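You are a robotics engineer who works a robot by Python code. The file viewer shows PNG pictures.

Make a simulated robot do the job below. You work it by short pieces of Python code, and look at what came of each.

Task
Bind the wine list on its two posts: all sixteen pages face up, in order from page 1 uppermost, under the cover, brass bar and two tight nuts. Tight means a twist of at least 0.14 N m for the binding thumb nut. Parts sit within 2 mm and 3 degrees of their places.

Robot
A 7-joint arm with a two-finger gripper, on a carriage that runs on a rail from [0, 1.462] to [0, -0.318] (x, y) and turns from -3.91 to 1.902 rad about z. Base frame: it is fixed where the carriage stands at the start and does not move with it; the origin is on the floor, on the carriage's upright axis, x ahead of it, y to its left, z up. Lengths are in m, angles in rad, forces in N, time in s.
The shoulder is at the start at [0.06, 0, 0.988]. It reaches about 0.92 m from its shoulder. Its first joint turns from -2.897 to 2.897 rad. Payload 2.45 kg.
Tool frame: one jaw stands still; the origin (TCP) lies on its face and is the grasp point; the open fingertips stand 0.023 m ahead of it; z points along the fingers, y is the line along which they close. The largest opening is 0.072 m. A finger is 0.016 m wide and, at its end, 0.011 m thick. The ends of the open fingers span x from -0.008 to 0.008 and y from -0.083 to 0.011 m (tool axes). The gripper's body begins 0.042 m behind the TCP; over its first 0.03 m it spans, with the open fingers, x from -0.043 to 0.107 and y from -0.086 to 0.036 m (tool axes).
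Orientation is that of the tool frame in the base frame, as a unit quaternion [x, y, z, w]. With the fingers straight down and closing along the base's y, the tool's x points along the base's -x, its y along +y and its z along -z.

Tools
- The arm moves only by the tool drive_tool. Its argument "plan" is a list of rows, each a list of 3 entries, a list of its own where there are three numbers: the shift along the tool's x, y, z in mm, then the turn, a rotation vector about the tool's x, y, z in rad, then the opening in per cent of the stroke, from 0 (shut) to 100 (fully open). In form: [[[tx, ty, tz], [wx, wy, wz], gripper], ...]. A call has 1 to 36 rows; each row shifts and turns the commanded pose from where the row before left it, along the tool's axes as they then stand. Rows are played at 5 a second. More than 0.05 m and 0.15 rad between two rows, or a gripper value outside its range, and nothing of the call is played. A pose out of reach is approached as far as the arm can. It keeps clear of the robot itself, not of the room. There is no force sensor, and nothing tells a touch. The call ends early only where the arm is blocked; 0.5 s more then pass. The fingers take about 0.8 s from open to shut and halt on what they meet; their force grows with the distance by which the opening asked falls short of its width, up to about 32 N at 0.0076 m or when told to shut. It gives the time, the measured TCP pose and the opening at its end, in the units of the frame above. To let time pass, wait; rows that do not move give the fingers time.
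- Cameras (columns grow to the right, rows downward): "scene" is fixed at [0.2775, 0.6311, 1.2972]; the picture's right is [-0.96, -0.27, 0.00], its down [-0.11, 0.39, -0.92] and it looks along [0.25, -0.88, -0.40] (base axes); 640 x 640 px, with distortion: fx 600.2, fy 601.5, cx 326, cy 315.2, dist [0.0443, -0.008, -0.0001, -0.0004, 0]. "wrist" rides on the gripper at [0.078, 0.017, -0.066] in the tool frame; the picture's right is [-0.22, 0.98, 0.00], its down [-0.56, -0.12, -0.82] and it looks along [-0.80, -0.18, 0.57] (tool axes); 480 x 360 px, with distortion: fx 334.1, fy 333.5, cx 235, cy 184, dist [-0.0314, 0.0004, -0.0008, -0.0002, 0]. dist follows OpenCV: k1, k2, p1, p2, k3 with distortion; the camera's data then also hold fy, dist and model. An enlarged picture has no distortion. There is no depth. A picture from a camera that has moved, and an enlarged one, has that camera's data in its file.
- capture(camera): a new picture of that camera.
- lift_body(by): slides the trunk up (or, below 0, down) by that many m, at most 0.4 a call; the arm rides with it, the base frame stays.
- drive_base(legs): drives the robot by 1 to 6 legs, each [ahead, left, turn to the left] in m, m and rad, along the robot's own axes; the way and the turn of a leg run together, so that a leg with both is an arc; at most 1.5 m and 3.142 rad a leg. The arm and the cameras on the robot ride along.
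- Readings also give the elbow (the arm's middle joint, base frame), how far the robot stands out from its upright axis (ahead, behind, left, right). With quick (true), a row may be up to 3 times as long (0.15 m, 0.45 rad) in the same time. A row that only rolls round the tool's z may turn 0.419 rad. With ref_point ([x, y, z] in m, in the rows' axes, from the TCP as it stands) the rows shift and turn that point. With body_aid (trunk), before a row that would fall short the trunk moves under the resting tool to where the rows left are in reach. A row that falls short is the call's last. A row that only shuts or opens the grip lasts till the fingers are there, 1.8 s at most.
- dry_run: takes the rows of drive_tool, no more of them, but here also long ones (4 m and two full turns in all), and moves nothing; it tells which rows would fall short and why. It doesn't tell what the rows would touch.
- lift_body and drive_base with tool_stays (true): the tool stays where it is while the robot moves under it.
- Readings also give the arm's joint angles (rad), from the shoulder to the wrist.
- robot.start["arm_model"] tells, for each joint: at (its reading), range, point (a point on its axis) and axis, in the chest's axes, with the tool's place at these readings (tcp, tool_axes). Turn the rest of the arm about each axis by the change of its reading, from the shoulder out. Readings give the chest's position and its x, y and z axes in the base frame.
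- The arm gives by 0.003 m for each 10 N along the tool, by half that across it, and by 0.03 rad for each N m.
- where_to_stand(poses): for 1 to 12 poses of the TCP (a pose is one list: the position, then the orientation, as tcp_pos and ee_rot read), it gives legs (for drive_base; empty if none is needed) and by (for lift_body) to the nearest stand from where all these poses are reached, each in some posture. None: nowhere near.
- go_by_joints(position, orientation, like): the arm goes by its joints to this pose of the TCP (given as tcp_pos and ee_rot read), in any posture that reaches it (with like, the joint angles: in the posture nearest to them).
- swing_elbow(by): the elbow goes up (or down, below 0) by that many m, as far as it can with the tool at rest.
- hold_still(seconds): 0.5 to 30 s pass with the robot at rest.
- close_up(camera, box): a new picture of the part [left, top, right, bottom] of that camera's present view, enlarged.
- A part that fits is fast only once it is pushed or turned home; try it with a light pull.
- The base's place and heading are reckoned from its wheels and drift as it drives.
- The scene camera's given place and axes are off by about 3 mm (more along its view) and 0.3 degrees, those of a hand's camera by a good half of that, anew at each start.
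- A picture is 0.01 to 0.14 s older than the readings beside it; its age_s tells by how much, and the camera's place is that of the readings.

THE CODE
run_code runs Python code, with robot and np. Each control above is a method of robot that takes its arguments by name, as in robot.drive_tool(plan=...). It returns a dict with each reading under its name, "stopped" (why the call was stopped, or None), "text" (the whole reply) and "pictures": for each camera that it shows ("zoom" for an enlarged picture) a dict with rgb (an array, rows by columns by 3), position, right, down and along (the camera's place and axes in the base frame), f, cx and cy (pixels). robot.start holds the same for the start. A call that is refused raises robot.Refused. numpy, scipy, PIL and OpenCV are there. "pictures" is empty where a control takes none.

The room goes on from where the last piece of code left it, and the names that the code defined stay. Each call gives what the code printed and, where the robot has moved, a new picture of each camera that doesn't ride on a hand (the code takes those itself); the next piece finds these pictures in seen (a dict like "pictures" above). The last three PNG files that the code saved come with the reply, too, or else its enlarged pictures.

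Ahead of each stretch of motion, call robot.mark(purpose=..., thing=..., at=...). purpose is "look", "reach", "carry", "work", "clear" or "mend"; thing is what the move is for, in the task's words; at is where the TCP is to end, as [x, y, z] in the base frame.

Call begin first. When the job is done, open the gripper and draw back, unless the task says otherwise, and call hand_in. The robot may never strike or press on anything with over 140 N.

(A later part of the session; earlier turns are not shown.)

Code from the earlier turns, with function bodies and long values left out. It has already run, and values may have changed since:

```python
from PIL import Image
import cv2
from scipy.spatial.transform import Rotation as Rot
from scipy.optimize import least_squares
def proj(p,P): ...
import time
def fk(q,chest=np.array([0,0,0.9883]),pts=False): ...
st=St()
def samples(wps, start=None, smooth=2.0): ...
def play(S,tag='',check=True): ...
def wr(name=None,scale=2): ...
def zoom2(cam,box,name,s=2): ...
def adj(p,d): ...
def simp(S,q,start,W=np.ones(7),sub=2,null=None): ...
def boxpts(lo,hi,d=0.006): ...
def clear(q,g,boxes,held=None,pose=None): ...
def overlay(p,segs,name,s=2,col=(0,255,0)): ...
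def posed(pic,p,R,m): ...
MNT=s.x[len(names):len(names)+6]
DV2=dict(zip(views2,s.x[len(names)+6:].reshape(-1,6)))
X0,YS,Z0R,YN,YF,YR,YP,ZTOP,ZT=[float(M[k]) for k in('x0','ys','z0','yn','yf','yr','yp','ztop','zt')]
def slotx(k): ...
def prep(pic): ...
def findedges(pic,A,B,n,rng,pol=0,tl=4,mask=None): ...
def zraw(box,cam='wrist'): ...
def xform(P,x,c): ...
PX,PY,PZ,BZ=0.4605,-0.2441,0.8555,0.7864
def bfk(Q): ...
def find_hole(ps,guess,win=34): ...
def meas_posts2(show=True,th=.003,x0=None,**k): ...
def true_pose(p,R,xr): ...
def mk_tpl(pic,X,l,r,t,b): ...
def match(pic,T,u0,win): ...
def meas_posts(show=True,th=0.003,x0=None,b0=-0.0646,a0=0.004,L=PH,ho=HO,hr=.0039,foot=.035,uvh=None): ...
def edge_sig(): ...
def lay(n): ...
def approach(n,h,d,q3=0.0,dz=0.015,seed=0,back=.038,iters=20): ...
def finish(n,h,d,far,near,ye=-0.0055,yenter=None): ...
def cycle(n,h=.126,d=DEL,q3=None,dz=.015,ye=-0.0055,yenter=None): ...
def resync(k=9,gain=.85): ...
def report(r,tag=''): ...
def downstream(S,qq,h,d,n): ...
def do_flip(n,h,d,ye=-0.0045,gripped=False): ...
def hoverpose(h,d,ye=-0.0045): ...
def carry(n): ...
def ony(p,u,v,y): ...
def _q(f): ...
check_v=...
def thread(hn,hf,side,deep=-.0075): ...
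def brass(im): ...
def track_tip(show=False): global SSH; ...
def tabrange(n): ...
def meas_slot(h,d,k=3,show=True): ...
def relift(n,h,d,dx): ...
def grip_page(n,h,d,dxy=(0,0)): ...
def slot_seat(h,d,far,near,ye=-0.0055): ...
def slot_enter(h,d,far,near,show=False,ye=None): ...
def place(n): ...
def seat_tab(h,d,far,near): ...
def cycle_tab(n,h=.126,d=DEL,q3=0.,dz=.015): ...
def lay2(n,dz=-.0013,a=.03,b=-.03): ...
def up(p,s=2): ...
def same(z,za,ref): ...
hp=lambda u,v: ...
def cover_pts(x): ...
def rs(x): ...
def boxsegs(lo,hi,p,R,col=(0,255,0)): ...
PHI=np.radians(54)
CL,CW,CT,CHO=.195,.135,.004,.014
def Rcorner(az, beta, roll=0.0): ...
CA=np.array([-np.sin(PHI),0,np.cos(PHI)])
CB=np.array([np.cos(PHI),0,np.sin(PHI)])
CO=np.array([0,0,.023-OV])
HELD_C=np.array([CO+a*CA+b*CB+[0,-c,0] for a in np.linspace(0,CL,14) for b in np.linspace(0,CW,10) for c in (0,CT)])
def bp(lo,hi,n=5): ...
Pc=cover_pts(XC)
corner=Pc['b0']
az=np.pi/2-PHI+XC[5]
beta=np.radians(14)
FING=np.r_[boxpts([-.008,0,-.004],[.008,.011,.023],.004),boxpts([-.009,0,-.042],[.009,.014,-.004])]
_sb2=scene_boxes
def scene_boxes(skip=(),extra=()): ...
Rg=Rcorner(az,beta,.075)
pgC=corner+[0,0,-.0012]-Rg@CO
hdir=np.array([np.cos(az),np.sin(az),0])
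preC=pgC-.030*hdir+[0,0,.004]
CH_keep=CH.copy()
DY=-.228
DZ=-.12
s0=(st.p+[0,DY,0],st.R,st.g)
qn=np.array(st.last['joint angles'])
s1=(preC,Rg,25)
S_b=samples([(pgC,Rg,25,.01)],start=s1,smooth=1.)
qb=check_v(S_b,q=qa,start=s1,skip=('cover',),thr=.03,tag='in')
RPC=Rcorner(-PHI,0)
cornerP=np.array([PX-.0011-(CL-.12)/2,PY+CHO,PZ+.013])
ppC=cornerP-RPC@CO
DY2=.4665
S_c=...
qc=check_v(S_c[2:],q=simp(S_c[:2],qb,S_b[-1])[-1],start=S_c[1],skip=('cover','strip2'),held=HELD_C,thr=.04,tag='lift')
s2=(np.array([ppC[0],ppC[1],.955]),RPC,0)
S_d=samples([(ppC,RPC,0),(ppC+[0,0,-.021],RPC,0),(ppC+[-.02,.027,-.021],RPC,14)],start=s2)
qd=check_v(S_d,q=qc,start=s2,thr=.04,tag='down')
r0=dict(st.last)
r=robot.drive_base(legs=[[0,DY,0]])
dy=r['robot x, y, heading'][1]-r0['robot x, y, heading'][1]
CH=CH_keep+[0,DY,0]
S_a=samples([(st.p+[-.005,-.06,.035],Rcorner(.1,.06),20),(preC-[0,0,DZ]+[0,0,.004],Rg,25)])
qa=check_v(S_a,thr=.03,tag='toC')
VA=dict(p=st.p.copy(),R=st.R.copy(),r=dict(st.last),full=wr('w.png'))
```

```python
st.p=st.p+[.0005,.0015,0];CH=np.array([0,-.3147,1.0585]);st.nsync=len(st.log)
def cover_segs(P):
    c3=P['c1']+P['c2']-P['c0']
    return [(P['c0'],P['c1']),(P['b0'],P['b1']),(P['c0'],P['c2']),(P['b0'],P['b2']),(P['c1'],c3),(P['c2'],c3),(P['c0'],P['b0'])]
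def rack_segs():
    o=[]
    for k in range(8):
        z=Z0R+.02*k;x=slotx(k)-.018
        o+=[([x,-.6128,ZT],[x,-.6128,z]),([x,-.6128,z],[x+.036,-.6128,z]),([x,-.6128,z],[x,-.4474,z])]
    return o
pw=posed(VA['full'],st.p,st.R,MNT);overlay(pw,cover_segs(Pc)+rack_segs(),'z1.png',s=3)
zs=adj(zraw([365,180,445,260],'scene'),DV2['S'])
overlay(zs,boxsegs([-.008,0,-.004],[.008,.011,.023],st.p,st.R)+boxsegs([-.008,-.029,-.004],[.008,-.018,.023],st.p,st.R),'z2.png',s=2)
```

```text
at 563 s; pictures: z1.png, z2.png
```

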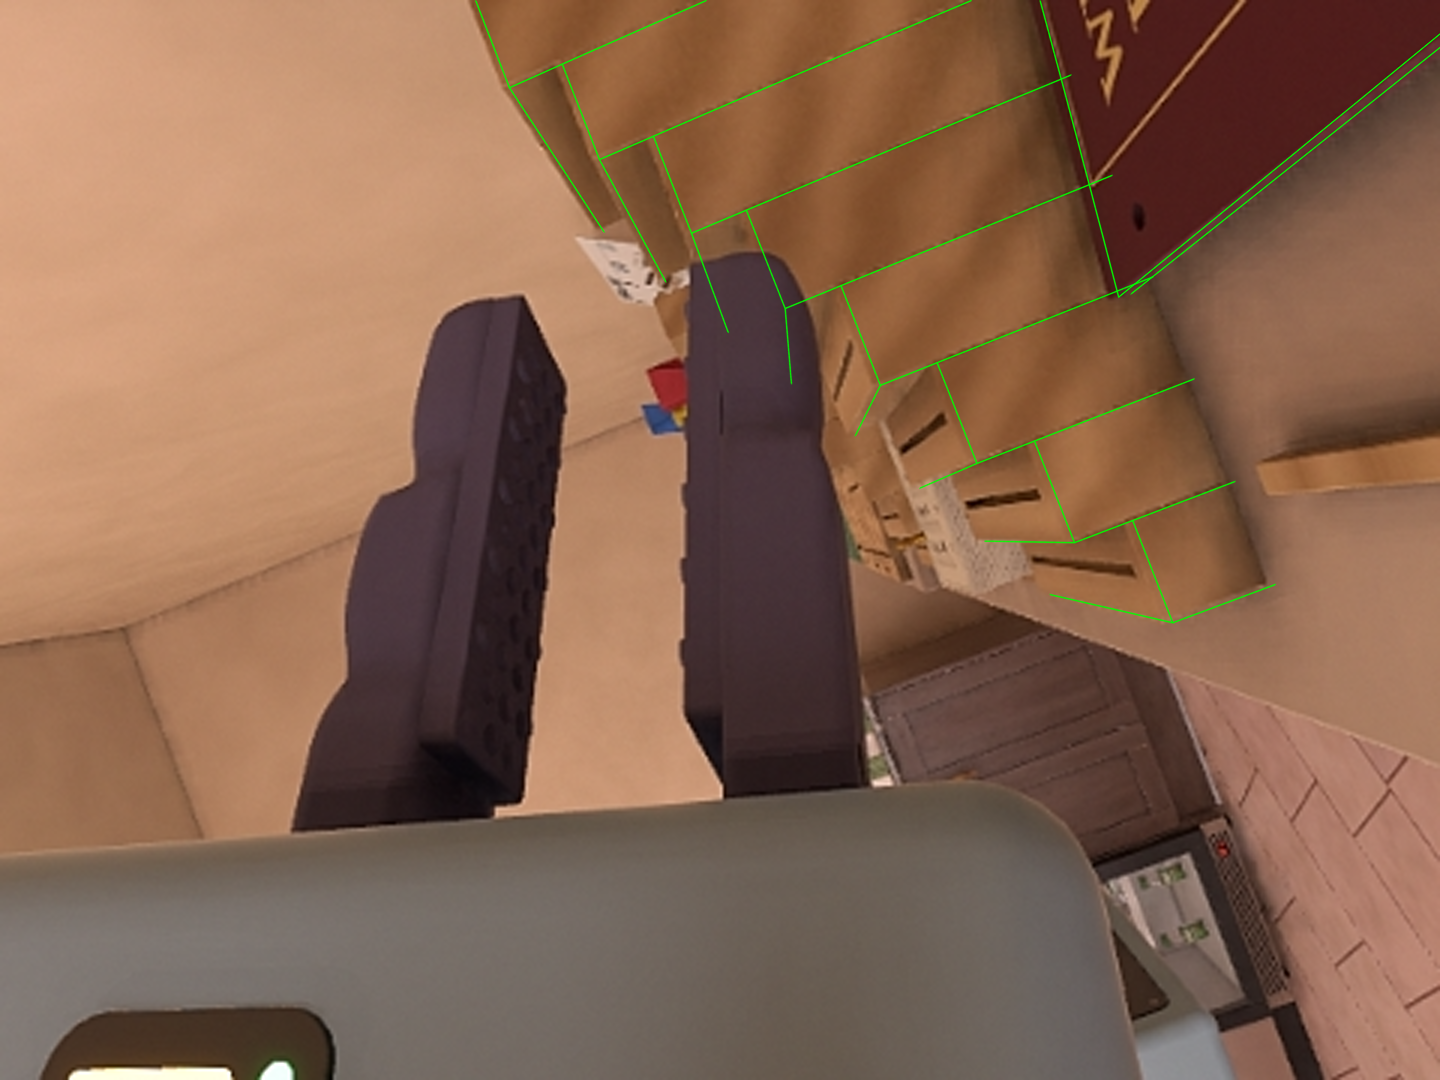

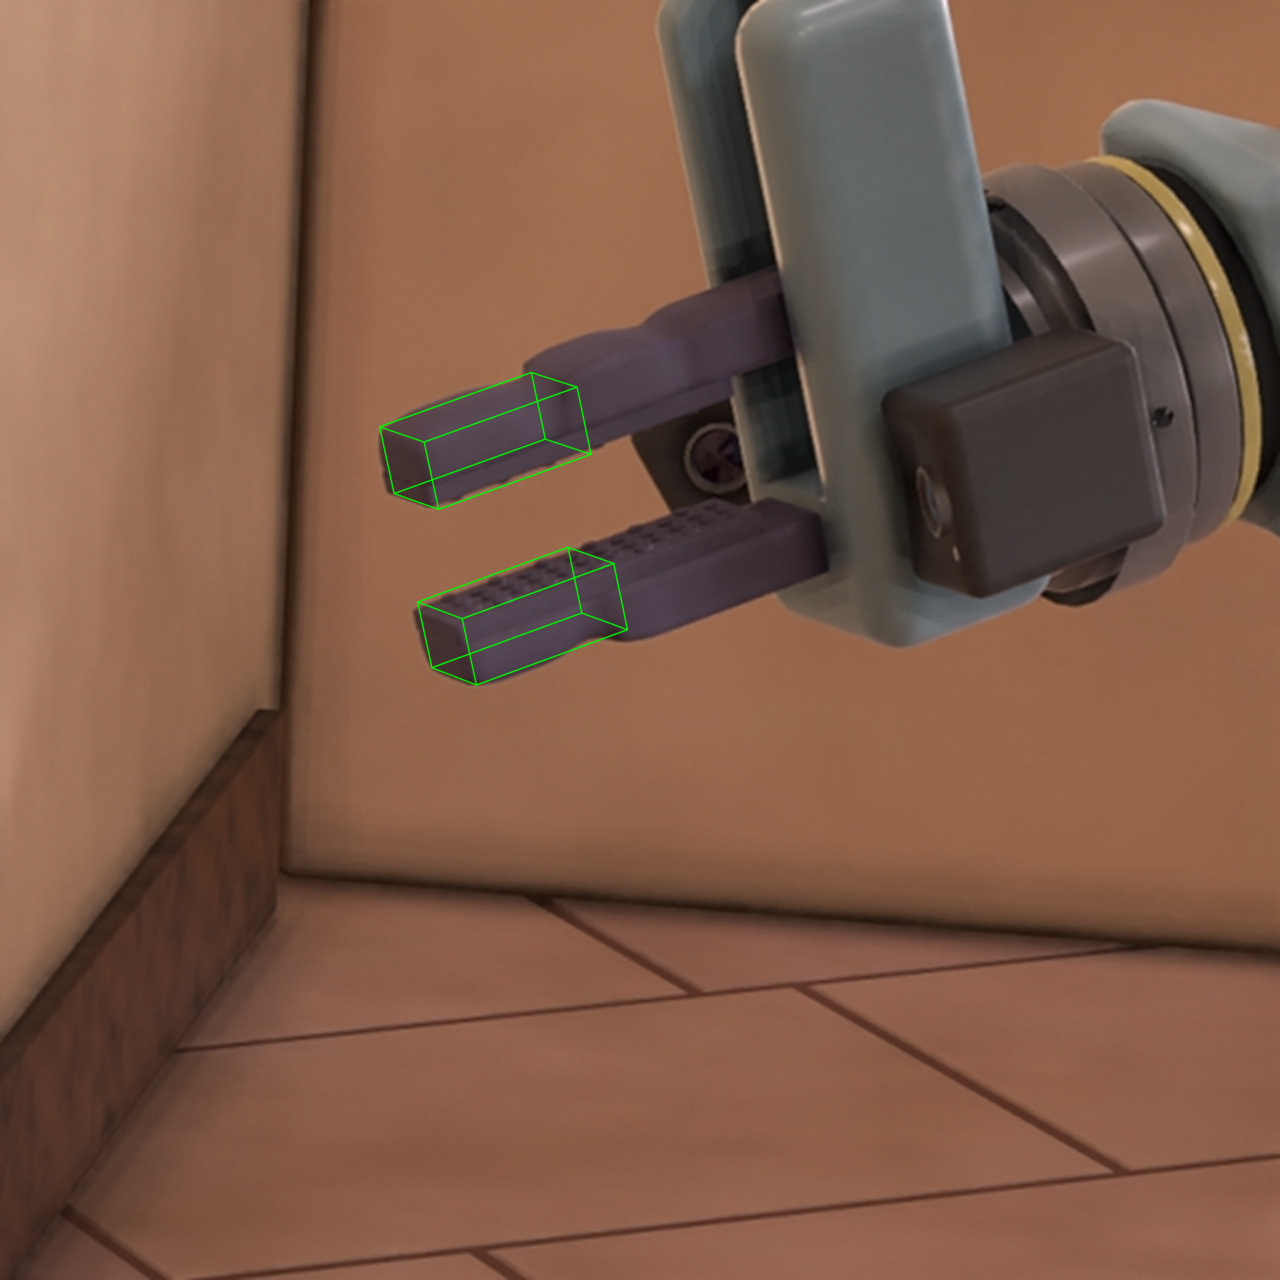

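```python
r0=dict(st.last);r=robot.lift_body(by=DZ);st.p=st.p+[0,0,DZ];CH=CH+[0,0,DZ];report(r,'sink');print(r['chest position'],r['trunk travel left (down, up)'])
time.sleep(.3)
VB=dict(p=st.p.copy(),R=st.R.copy(),r=dict(st.last),full=wr(),z=zraw([180,0,380,150]),s=zraw([365,245,425,305],'scene'))
pw=posed(VB['z'],st.p,st.R,MNT)
tab=[([.374,-.843,ZT],[1.0,-.843,ZT],(255,255,0))]
overlay(pw,cover_segs(Pc)+tab,'z1.png',s=3)
overlay(posed(VB['full'],st.p,st.R,MNT),cover_segs(Pc)+tab+rack_segs(),'z3.png',s=3)
overlay(adj(VB['s'],DV2['S']),cover_segs(Pc)+tab+boxsegs([-.008,0,-.004],[.008,.011,.023],st.p,st.R),'z2.png',s=2)
```

```text
sink t 565.3 err [ 0.4 -1.6  0.8] [-5.  1.  3.] w 0.018 q [ 1.24  1.41  0.38  0.68 -1.67 -1.81  0.17] 
[0.0008, -0.3146, 0.9392] [-0.421, 0.169]
at 565 s; pictures: scene, z1.png, z3.png, z2.png
```

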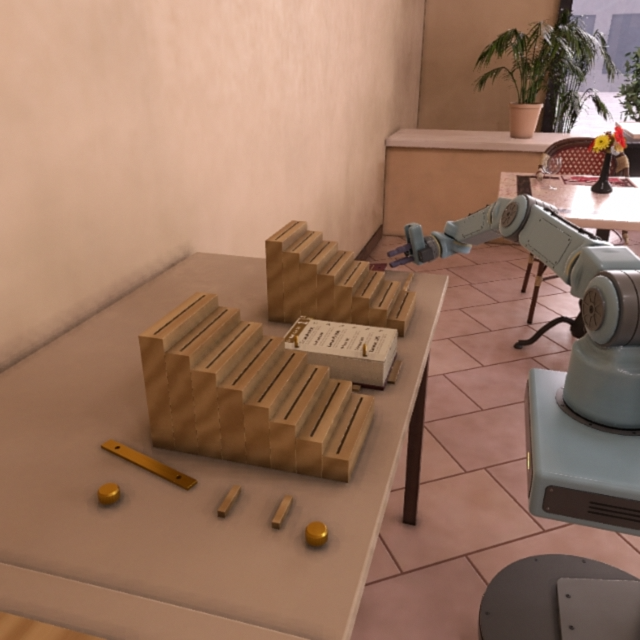

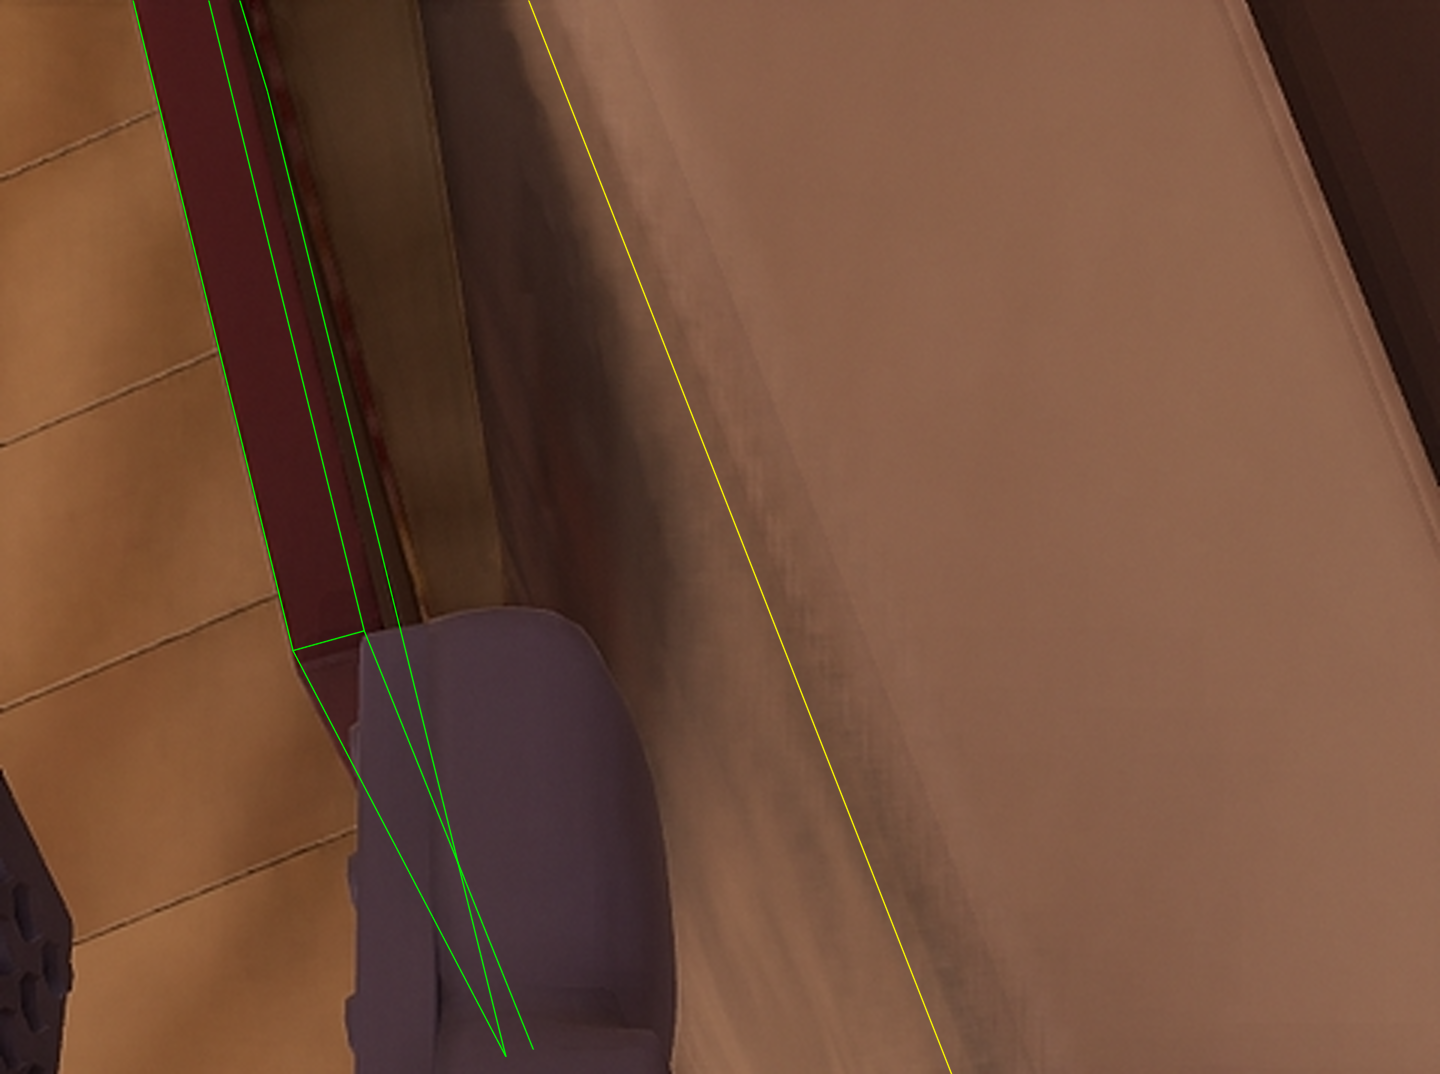

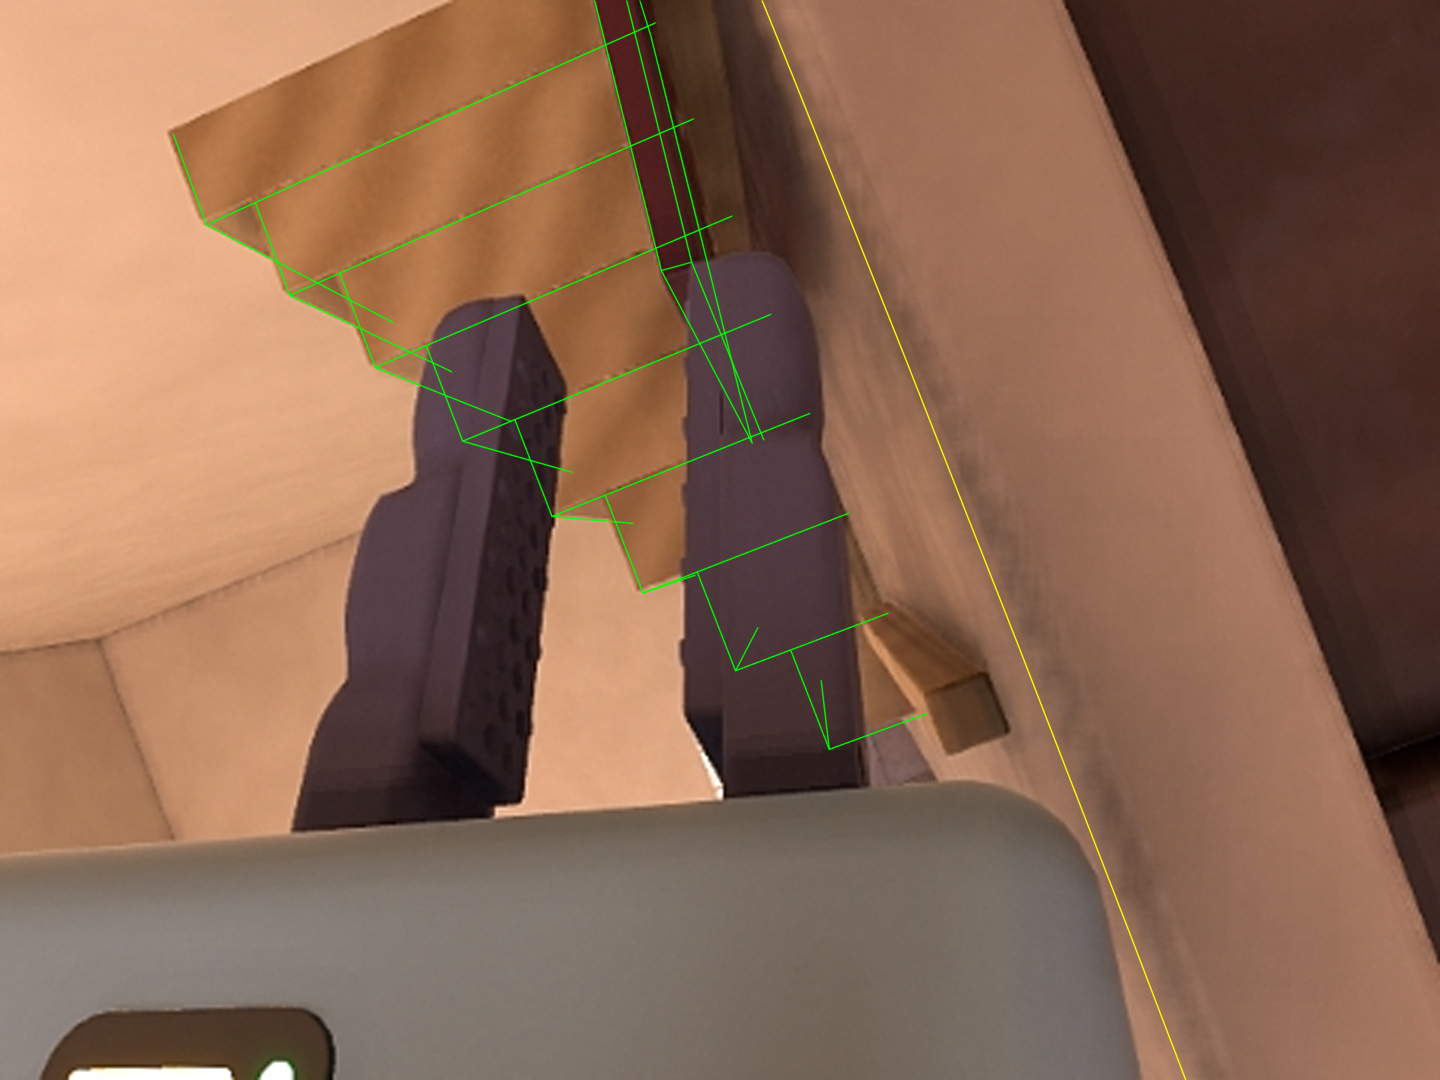

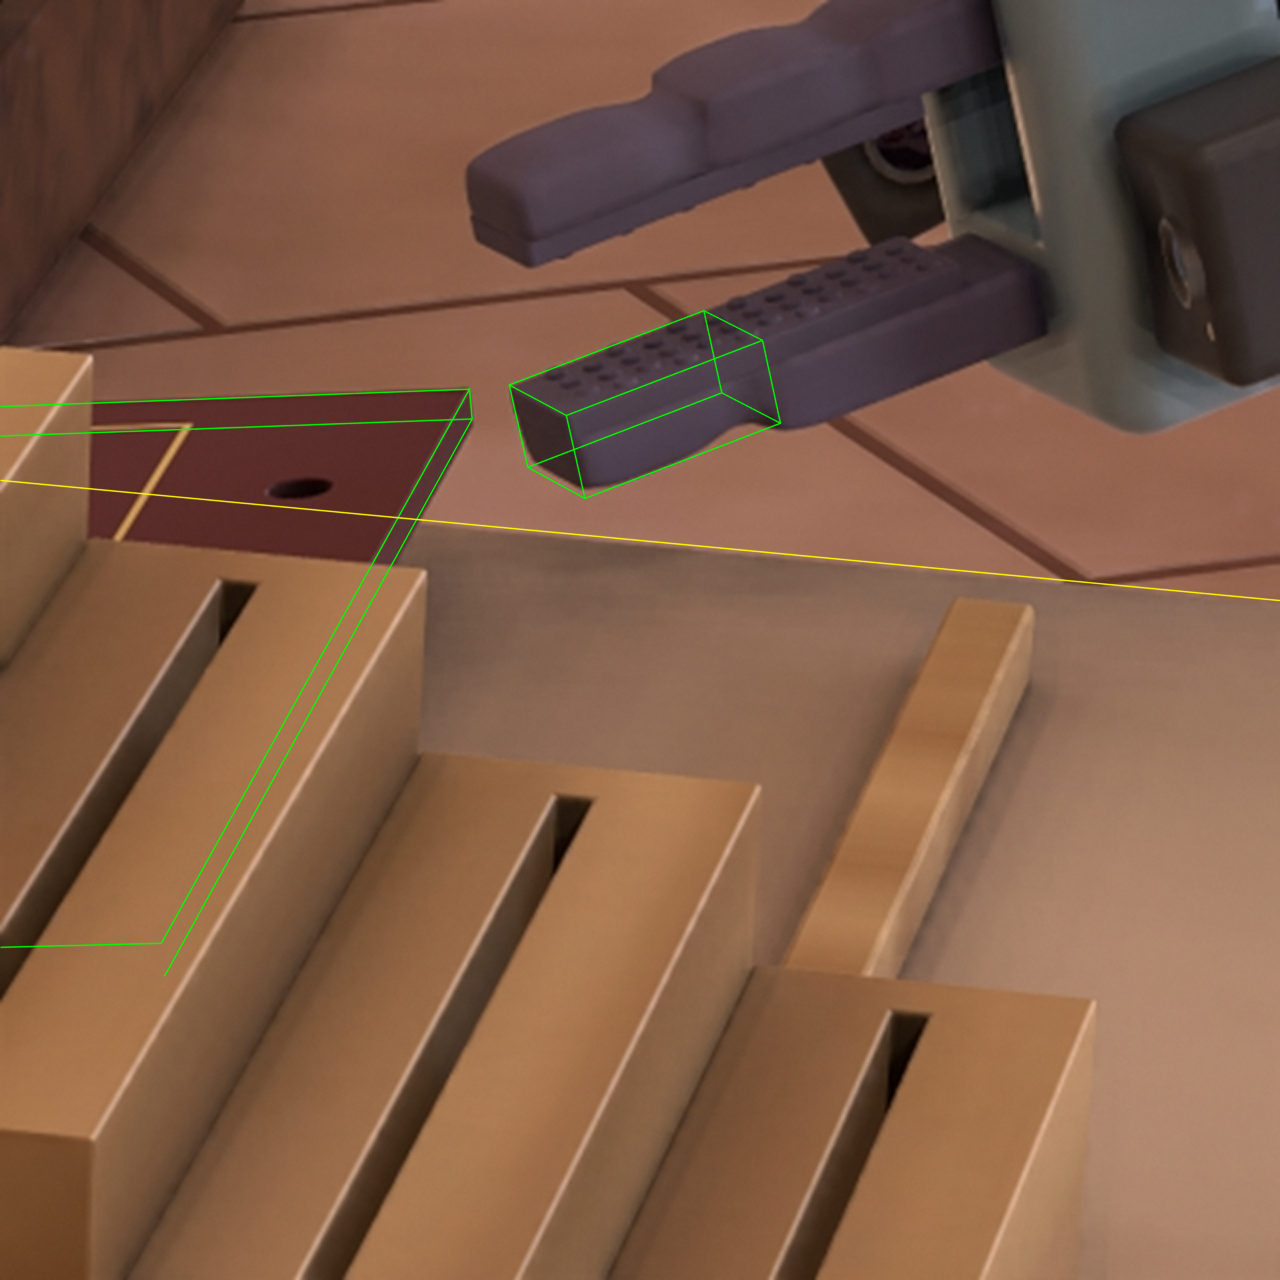

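```python
S=samples([(st.p+.006*hdir+[0,0,-.006],Rg,22,.006),(pgC,Rg,18,.009)],smooth=1.0)
check_v(S,skip=('cover',),thr=.01,tag='in')
play(S,'underC',check=False);time.sleep(.2)
zoom2('wrist',[180,0,380,150],'z1.png');zoom2('scene',[365,245,425,305],'z2.png',s=1)
```

```text
in 5 rows q [ 1.21  1.41  0.37  0.73 -1.67 -1.74  0.11] lim j2 0.64 |j6|min 1.74 vmax 0.02 {'fix': (0, 'table', 4), 'body': (1, 'table', 4)}
underC t 567.1 err [0.6 0.4 0.3] [2. 2. 4.] w 0.0126 q [ 1.2   1.41  0.37  0.72 -1.67 -1.76  0.13]
at 567 s; pictures: scene, z1.png, z2.png
```

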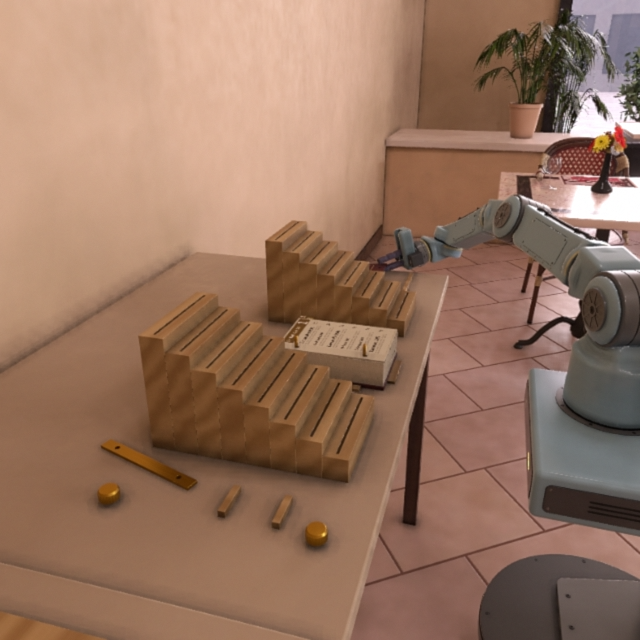

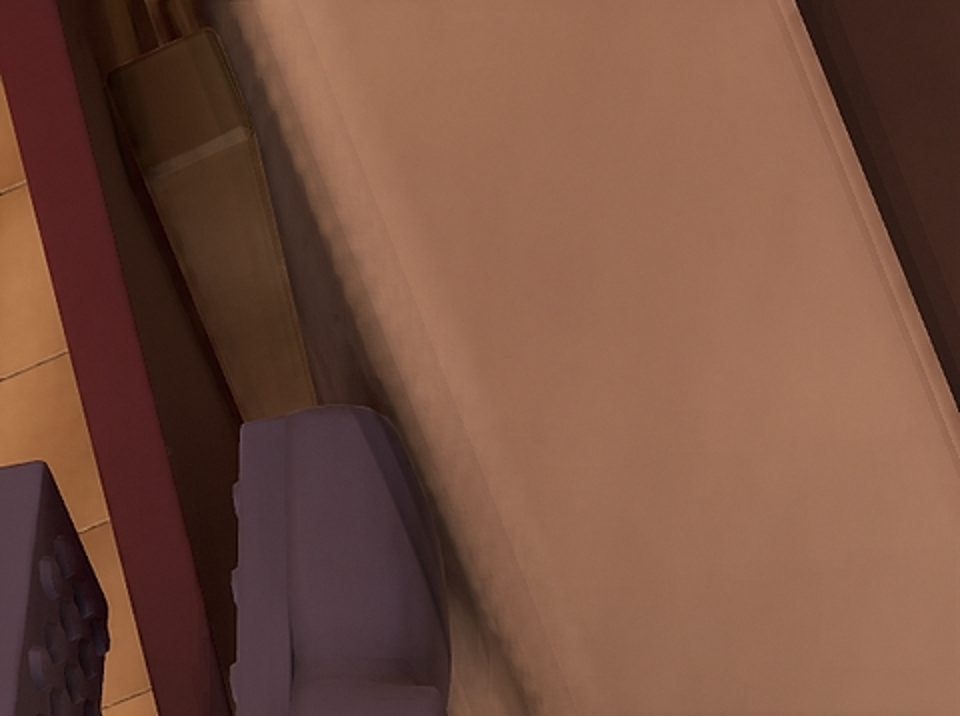

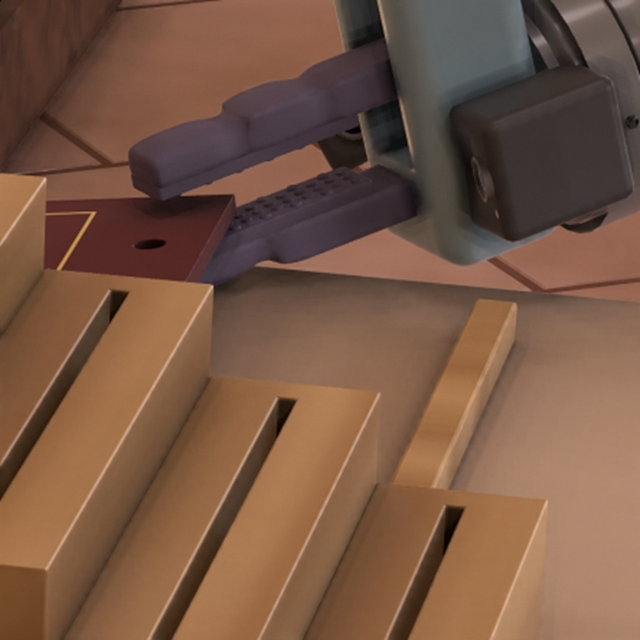

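```python
R1=Rcorner(az,np.radians(9),.11)
S=samples([(pgC+[.0012,0,.011],R1,12,.005,.04)],smooth=1.0)
r=play(S+[(S[-1][0],S[-1][1],0)],'gripC',check=False)
assert .003<r['gripper_width']<.0065
robot.mark(purpose='carry',thing='cover',at=[float(ppC[0]),float(ppC[1]),.848])
S=samples([(st.p+[-.003,-.003,.04],Rcorner(az,.06,.05),0,.015,.05)],smooth=1.0)
r=play(S,'liftC',check=False);time.sleep(.3)
wr('w.png');zoom2('scene',[335,215,435,295],'z2.png',s=2)
```

```text
gripC t 569.4 err [ 0.4  0.2 -0.6] [-3. -1.  3.] w 0.0049 q [ 1.22  1.43  0.42  0.7  -1.62 -1.79  0.18] 
liftC t 570.6 err [ 0.4  1.1 -0.4] [-2. -1.  2.] w 0.0054 q [ 1.25  1.4   0.48  0.72 -1.57 -1.84  0.16]
at 571 s; pictures: scene, w.png, z2.png
```

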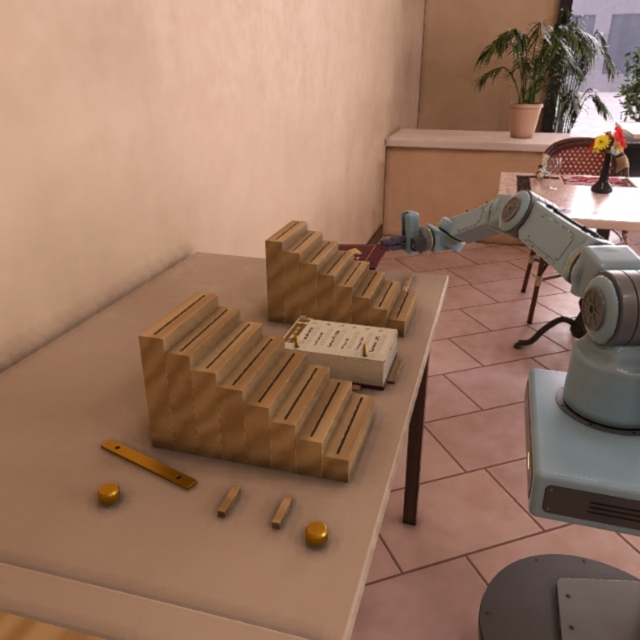

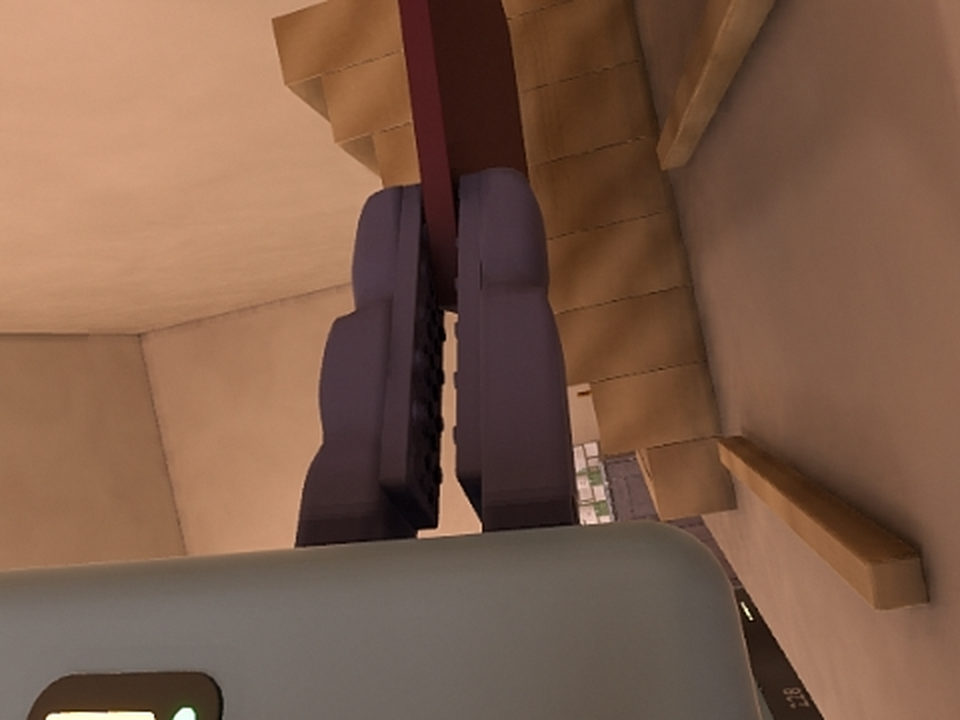

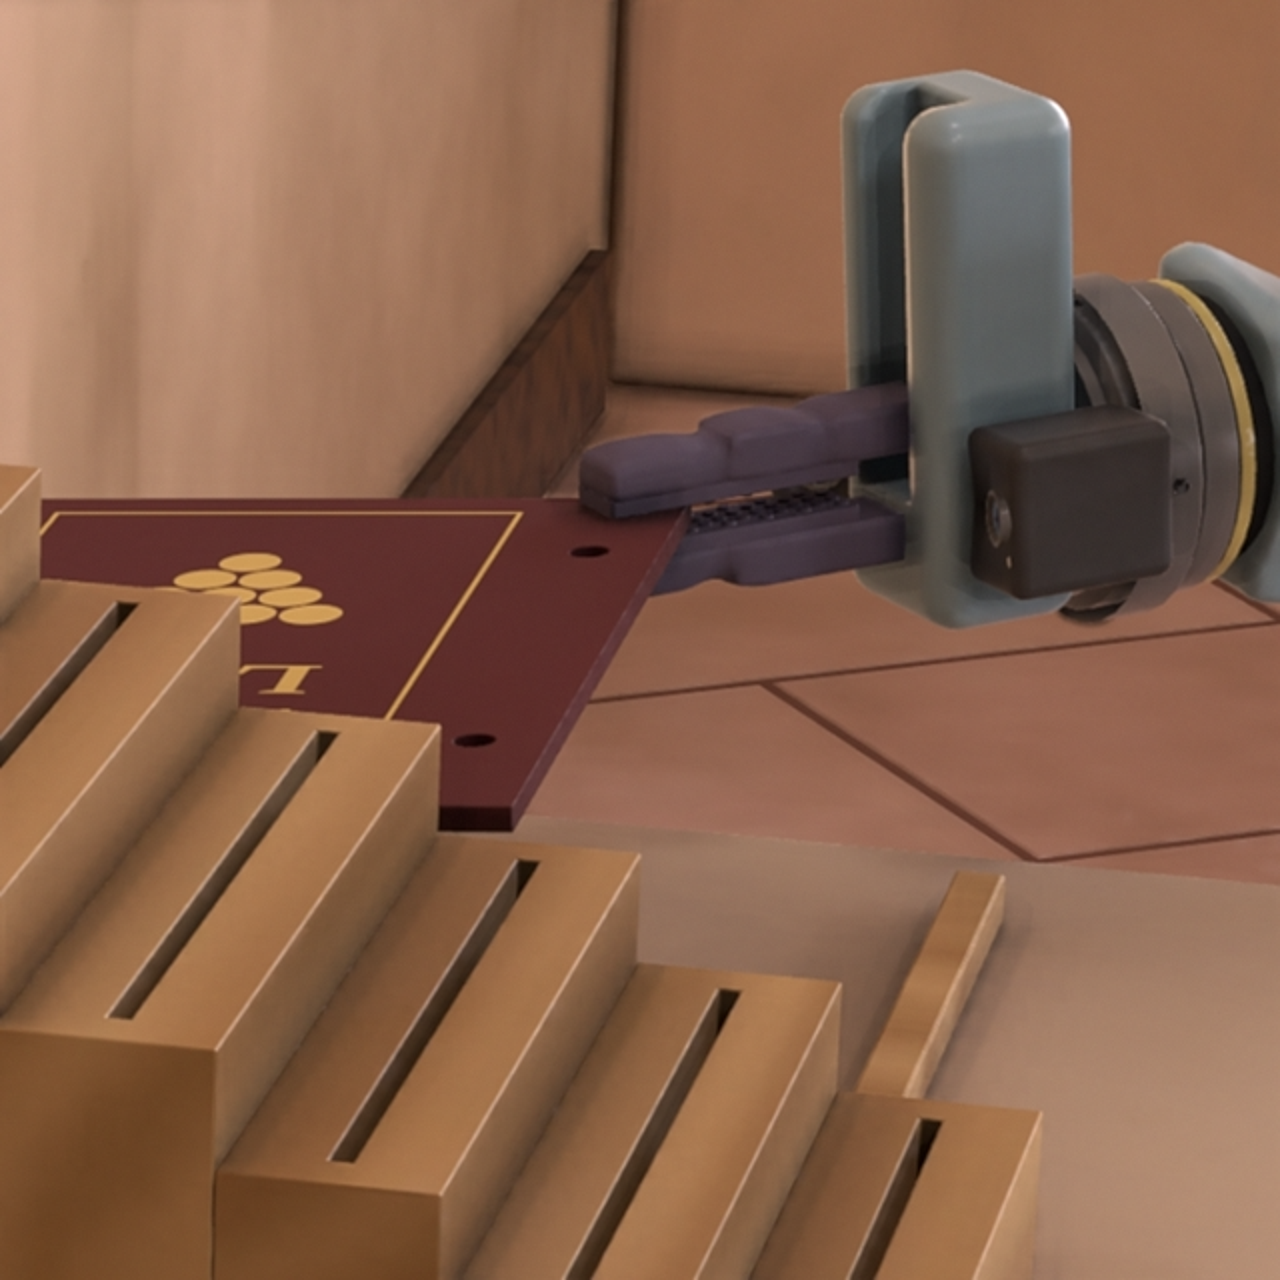

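```python
V3=dict(p=st.p.copy(),R=st.R.copy(),r=dict(st.last),w1=zraw([180,0,300,90]),w2=zraw([180,80,300,170]),s=zraw([335,225,400,290],'scene'))
def CG(x,p,R):
    return lambda a,b,c:xform(CO+a*CA+b*CB+[0,-c,0],x,np.zeros(3))@R.T+p
def cov_segs(g,t,L=CL,W=CW):
    o=[]
    for c in(0,t):o+=[(g(0,0,c),g(L,0,c)),(g(0,0,c),g(0,W,c)),(g(L,0,c),g(L,W,c)),(g(0,W,c),g(L,W,c))]
    for a in(L/2-.06,L/2+.06):
        T=np.linspace(0,2*np.pi,13);o+=[(g(a+.0039*np.cos(u),CHO+.0039*np.sin(u),t),g(a+.0039*np.cos(v),CHO+.0039*np.sin(v),t)) for u,v in zip(T,T[1:])]
    return o
def ov(pic,segs,s=2):
    overlay(pic,segs,'tmp.png',s=s);return np.array(Image.open('tmp.png'))
g=CG(np.zeros(6),st.p,st.R)
Image.fromarray(np.vstack([ov(posed(V3[k],st.p,st.R,MNT),cov_segs(g,.0045)) for k in('w1','w2')])).save('z1.png')
overlay(adj(V3['s'],DV2['S']),cov_segs(g,.0045),'z2.png')
import os;os.remove('tmp.png')
```

```text
at 571 s; pictures: z1.png, z2.png
```

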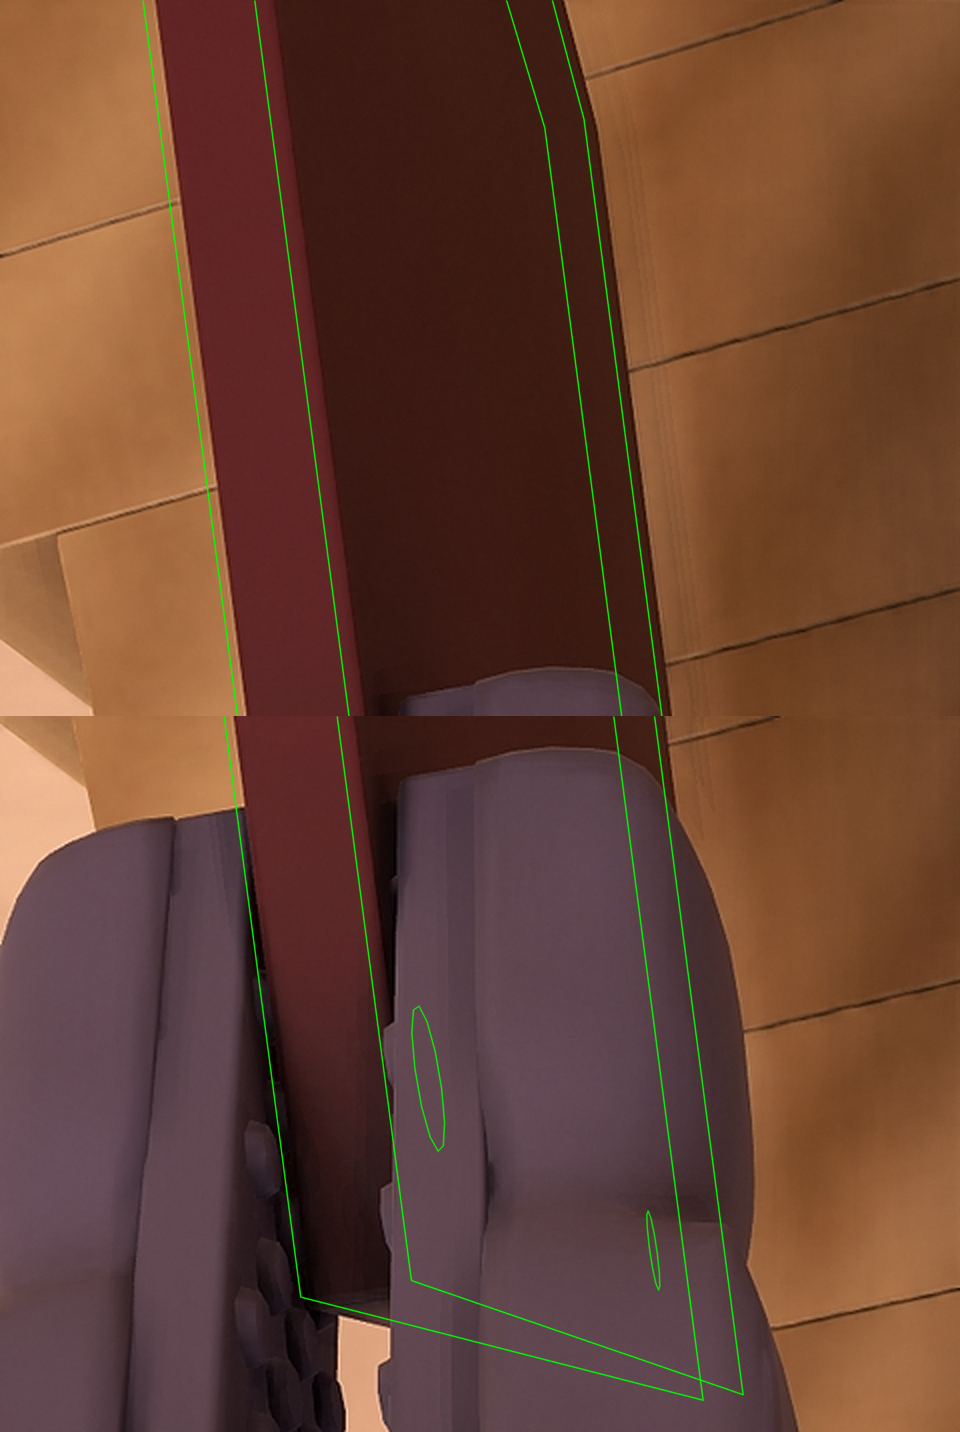

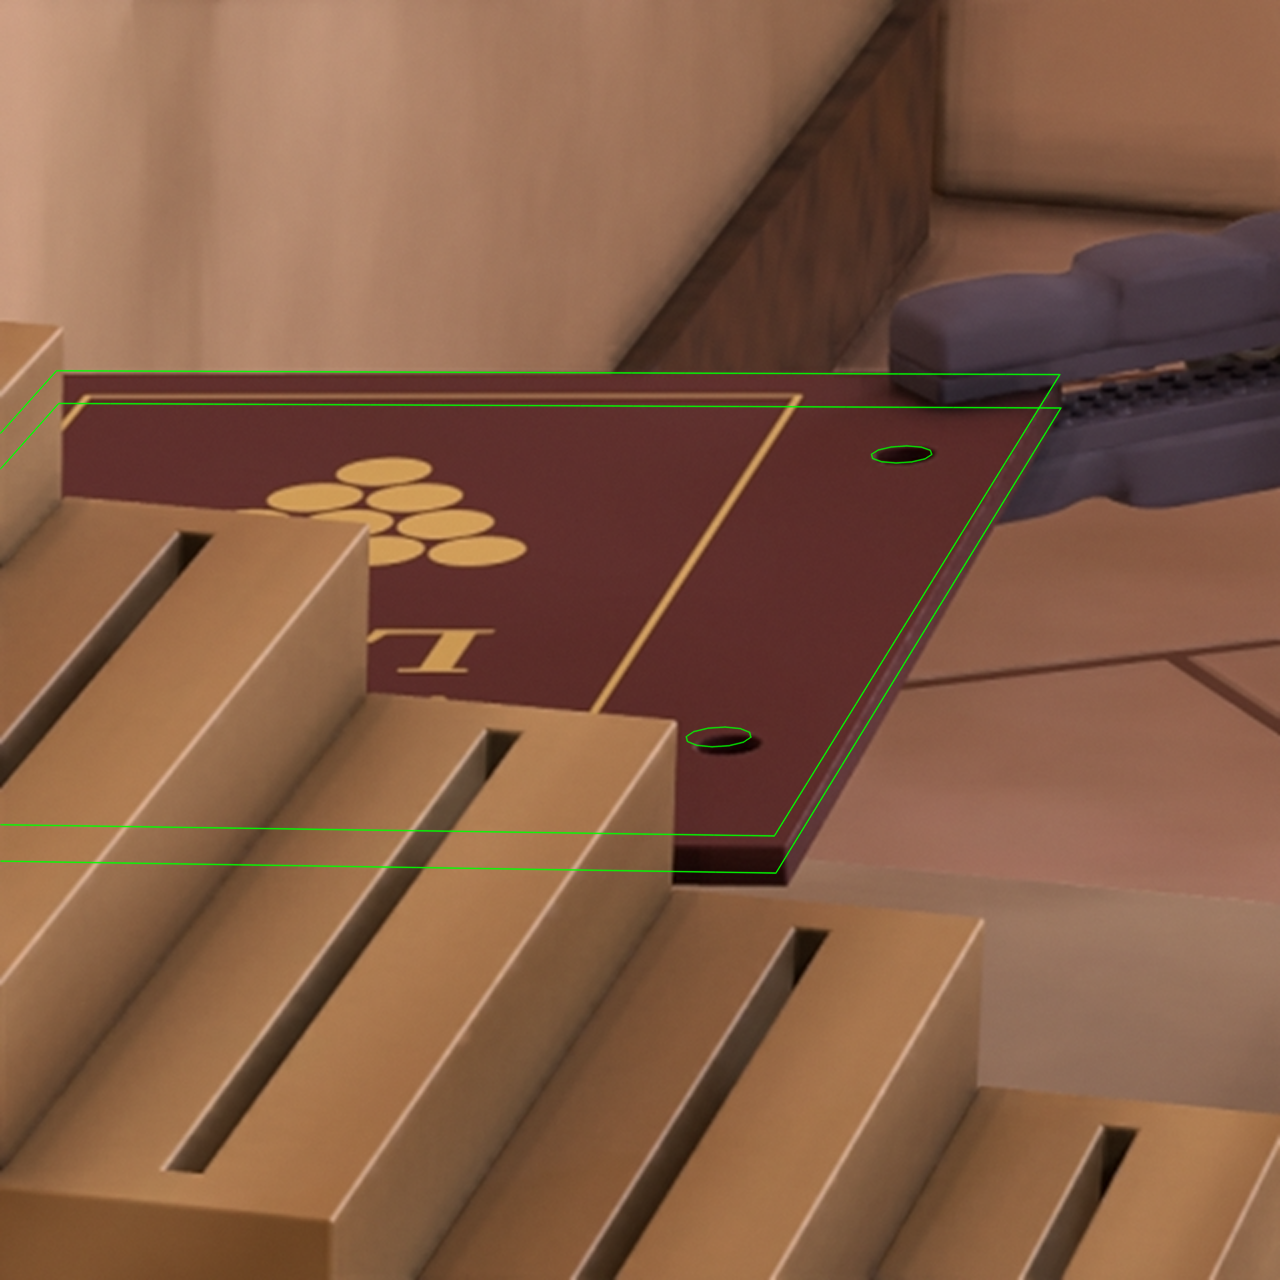

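```python
def jfit(groups,sig,x0=None,xm=None,rngs=(10,5,3),pts=None,name='dbg.png',w=700):
    """groups: list of (raw, posefn(x)->pic, edgefn(x)->[(A,B,n,pol)], sigma_px, range_scale)"""
    sig=np.array(sig,float);xm=np.zeros(len(sig)) if xm is None else np.array(xm,float);x=xm.copy() if x0 is None else np.array(x0,float)
    for g in groups:prep(g[0])
    def rs(x,raw=False,rg=3):
        Pq=[g[1](x) for g in groups];E=[g[2](x) for g in groups];o=[]
        for ig,ie,t,u,nn in meas:
            e=E[ig][ie];X=np.array(e[0])[None]*(1-t[:,None])+np.array(e[1])[None]*t[:,None]
            o.append(((proj(Pq[ig],X)-u)*nn).sum(1)/(1 if raw else groups[ig][3]))
        if raw:return o
        o=np.concatenate(o) if o else np.zeros(0);k=(3/rg)**2;o=np.sign(o)*np.sqrt(np.log1p(o*o*k)/k)
        return np.r_[o,(x-xm)/sig,pts(x) if pts else []]
    meas=[]
    if pts:x=least_squares(rs,x,x_scale=sig).x
    for rg in rngs:
        meas=[]
        for ig,g in enumerate(groups):
            pic=g[1](x);pic['lin']=g[0]['lin']
            for ie,e in enumerate(g[2](x)):
                Lq=findedges(pic,e[0],e[1],e[2],max(rg*g[4],2.5),e[3],tl=4 if e[2]>1 else 1)
                if Lq:meas.append((ig,ie,np.array([l[0] for l in Lq]),np.array([l[1] for l in Lq]),np.array([l[2] for l in Lq])))
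        so=least_squares(lambda x:rs(x,rg=rg),x,x_scale=sig);x=so.x
    info={}
    for m,o in zip(meas,rs(x,True)):
        if groups[m[0]][2](x)[m[1]][2]>1:info[m[:2]]=(len(o),round(float(np.median(o)),1),round(float(np.std(o)),1))
    ims=[];seen_={}
    for ig,g in enumerate(groups):
        if id(g[0]) not in seen_:seen_[id(g[0])]=cv2.resize(g[0]['rgb'],None,fx=2,fy=2,interpolation=cv2.INTER_CUBIC).copy();ims.append(seen_[id(g[0])])
        im=seen_[id(g[0])];pic=g[1](x)
        for e in g[2](x):
            X=np.linspace(e[0],e[1],10);X=X[(X-pic['position'])@pic['along']>.01]
            if len(X)<2:continue
            U=proj(pic,X)*2+.5
            if np.abs(U).max()<2e4:cv2.polylines(im,[np.round(U*16).astype(np.int32)],False,(0,255,0),1,cv2.LINE_AA,4)
        for m in meas:
            if m[0]==ig:
                for u in m[3]:cv2.circle(im,tuple(np.round(u*2+.5).astype(int)),2,(0,200,255),-1)
    T=[]
    for im in ims:
        im=cv2.resize(im,(w,int(w*im.shape[0]/im.shape[1])),interpolation=cv2.INTER_AREA);T.append(im)
    rows=[]
    for i in range(0,len(T),2):
        pr=T[i:i+2];H=max(a.shape[0] for a in pr);pr=[np.pad(a,((0,H-a.shape[0]),(0,0),(0,0))) for a in pr]
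        rows.append(np.hstack(pr+[np.zeros((H,w,3),np.uint8)]*(2-len(pr))))
    Image.fromarray(np.vstack(rows)).save(name)
    return x,np.linalg.inv(so.jac.T@so.jac),info
def hand(x,p,R): return p+x[:3],Rot.from_rotvec(x[3:6]).as_matrix()@R
def ring(g,a,b,c,r,n=16,sel=None):
    E=[]
    for t in np.linspace(0,2*np.pi,n,endpoint=False):
        if sel is not None and not sel(t):continue
        c0=np.array([a+r*np.cos(t),b+r*np.sin(t)]);tt=np.array([-np.sin(t),np.cos(t)])*1e-4
        E.append((g(*(c0-tt),c),g(*(c0+tt),c),1,0))
    return E
def shift(pic,d): q=dict(pic);q['position']=pic['position']+d;return q
V3['w3']=zraw([130,0,370,180])
# x: hand(6) inhand(6) t L W ho hr  scene shift(3)
def covW(x):
    g=CG(x[6:12],*hand(x,V3['p'],V3['R']));t,L,W=x[12:15]
    return [(g(0,.018,t),g(0,.05,t),12,0),(g(0,.02,0),g(0,.05,0),12,0),(g(L,.068,0),g(L,W-.004,0),14,0),(g(L-.004,W,0),g(L-.04,W,0),8,0)]
def covW2(x):
    g=CG(x[6:12],*hand(x,V3['p'],V3['R']));t=x[12]
    return [(g(.004,0,t),g(.012,0,t),3,0)]
def covS(x):
    g=CG(x[6:12],*hand(x,V3['p'],V3['R']));t,L,W,ho,hr=x[12:17]
    return [(g(0,.03,t),g(0,W-.006,t),20,0),(g(.05,0,0),g(L-.004,0,0),20,0),(g(L,.002,0),g(L,.012,0),5,0),(g(L,.002,t),g(L,.012,t),5,0)]+ring(g,L/2-.06,ho,t,hr,sel=lambda u:np.sin(u)<.7)+ring(g,L/2+.06,ho,t,hr,sel=lambda u:np.sin(u)<.7)
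def rackW(x):
    E=[]
    for k in range(3,8):
        z=Z0R+.02*k;xx=slotx(k)-.018
        if k<7:E.append(([xx,-.6128,.79],[xx,-.6128,.825],5,0))
        if k>5:E+=[([xx+.004,-.6128,z],[xx+.032,-.6128,z],5,0)]
    E.append(([slotx(7)+.018,-.6128,.925],[slotx(7)+.018,-.6128,.95],5,0))
    return E
def rackS(x):
    return [([slotx(k)-.016,-.6128,Z0R+.02*k],[slotx(k)+.01,-.6128,Z0R+.02*k],6,0) for k in(1,2,3)]+[([slotx(k)-.018,-.6128,Z0R+.02*k-.003],[slotx(k)-.018,-.6128,Z0R+.02*k-.015],4,0) for k in(2,3)]
pwf=lambda k:(lambda x:posed(V3[k],*hand(x,V3['p'],V3['R']),MNT));S3=adj(V3['s'],DV2['S']);psf=lambda x:shift(S3,x[17:20])
sig=[.001]*3+[.003]*3+[.002,.0005,.002,.015,.015,.015]+[.001,.001,.001,.0007,.0003]+[.0007]*3
xm=np.zeros(20);xm[12:17]=[.0048,CL,CW,CHO,.0039];x0=xm.copy();x0[6:12]=[0,.0005,0,-.004,-.006,0]
x,C3,info=jfit([(V3['w1'],pwf('w1'),covW,.7,1),(V3['w2'],pwf('w2'),covW2,1,1),(V3['w3'],pwf('w3'),rackW,1,.5),(V3['s'],psf,covS,.7,.6),(V3['s'],psf,rackS,1.,.4)],sig,x0,xm)
print((x*1000).round(2));print((np.sqrt(np.diag(C3))*1000).round(2));print(info);X3=x
```

```text
[ -0.53  -0.69   0.45  -2.81   0.28   4.04  -2.32   0.04   1.35  -4.94  -2.37  -0.38   4.86 195.58 135.72  13.85   3.69  -0.26  -0.09  -0.17]
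[0.23 0.62 0.22 0.66 1.16 1.39 0.49 0.13 0.43 0.75 1.43 1.05 0.04 0.51 0.68 0.18 0.14 0.14 0.64 0.23]
{(0, 0): (9, 0.1, 0.0), (0, 1): (10, -0.1, 0.1), (0, 2): (13, 0.1, 0.0), (0, 3): (5, -0.2, 0.1), (1, 0): (3, 0.0, 0.2), (2, 0): (5, -0.4, 0.2), (2, 1): (2, -0.2, 0.0), (2, 2): (4, -0.2, 0.1), (2, 3): (5, 0.4, 0.3), (2, 4): (5, -0.0, 0.2), (2, 5): (5, -0.4, 0.1), (2, 6): (4, 0.2, 0.1), (3, 0): (20, -0.0, 0.3), (3, 1): (19, -0.0, 0.1), (3, 2): (5, -0.3, 0.1), (3, 3): (5, 0.4, 0.1), (4, 0): (5, 0.1, 0.2), (4, 1): (6, 0.0, 0.2), (4, 2): (5, -0.4, 0.0), (4, 3): (4, 0.1, 0.1), (4, 4): (4, 0.0, 0.2)}
at 571 s; pictures: dbg.png
```

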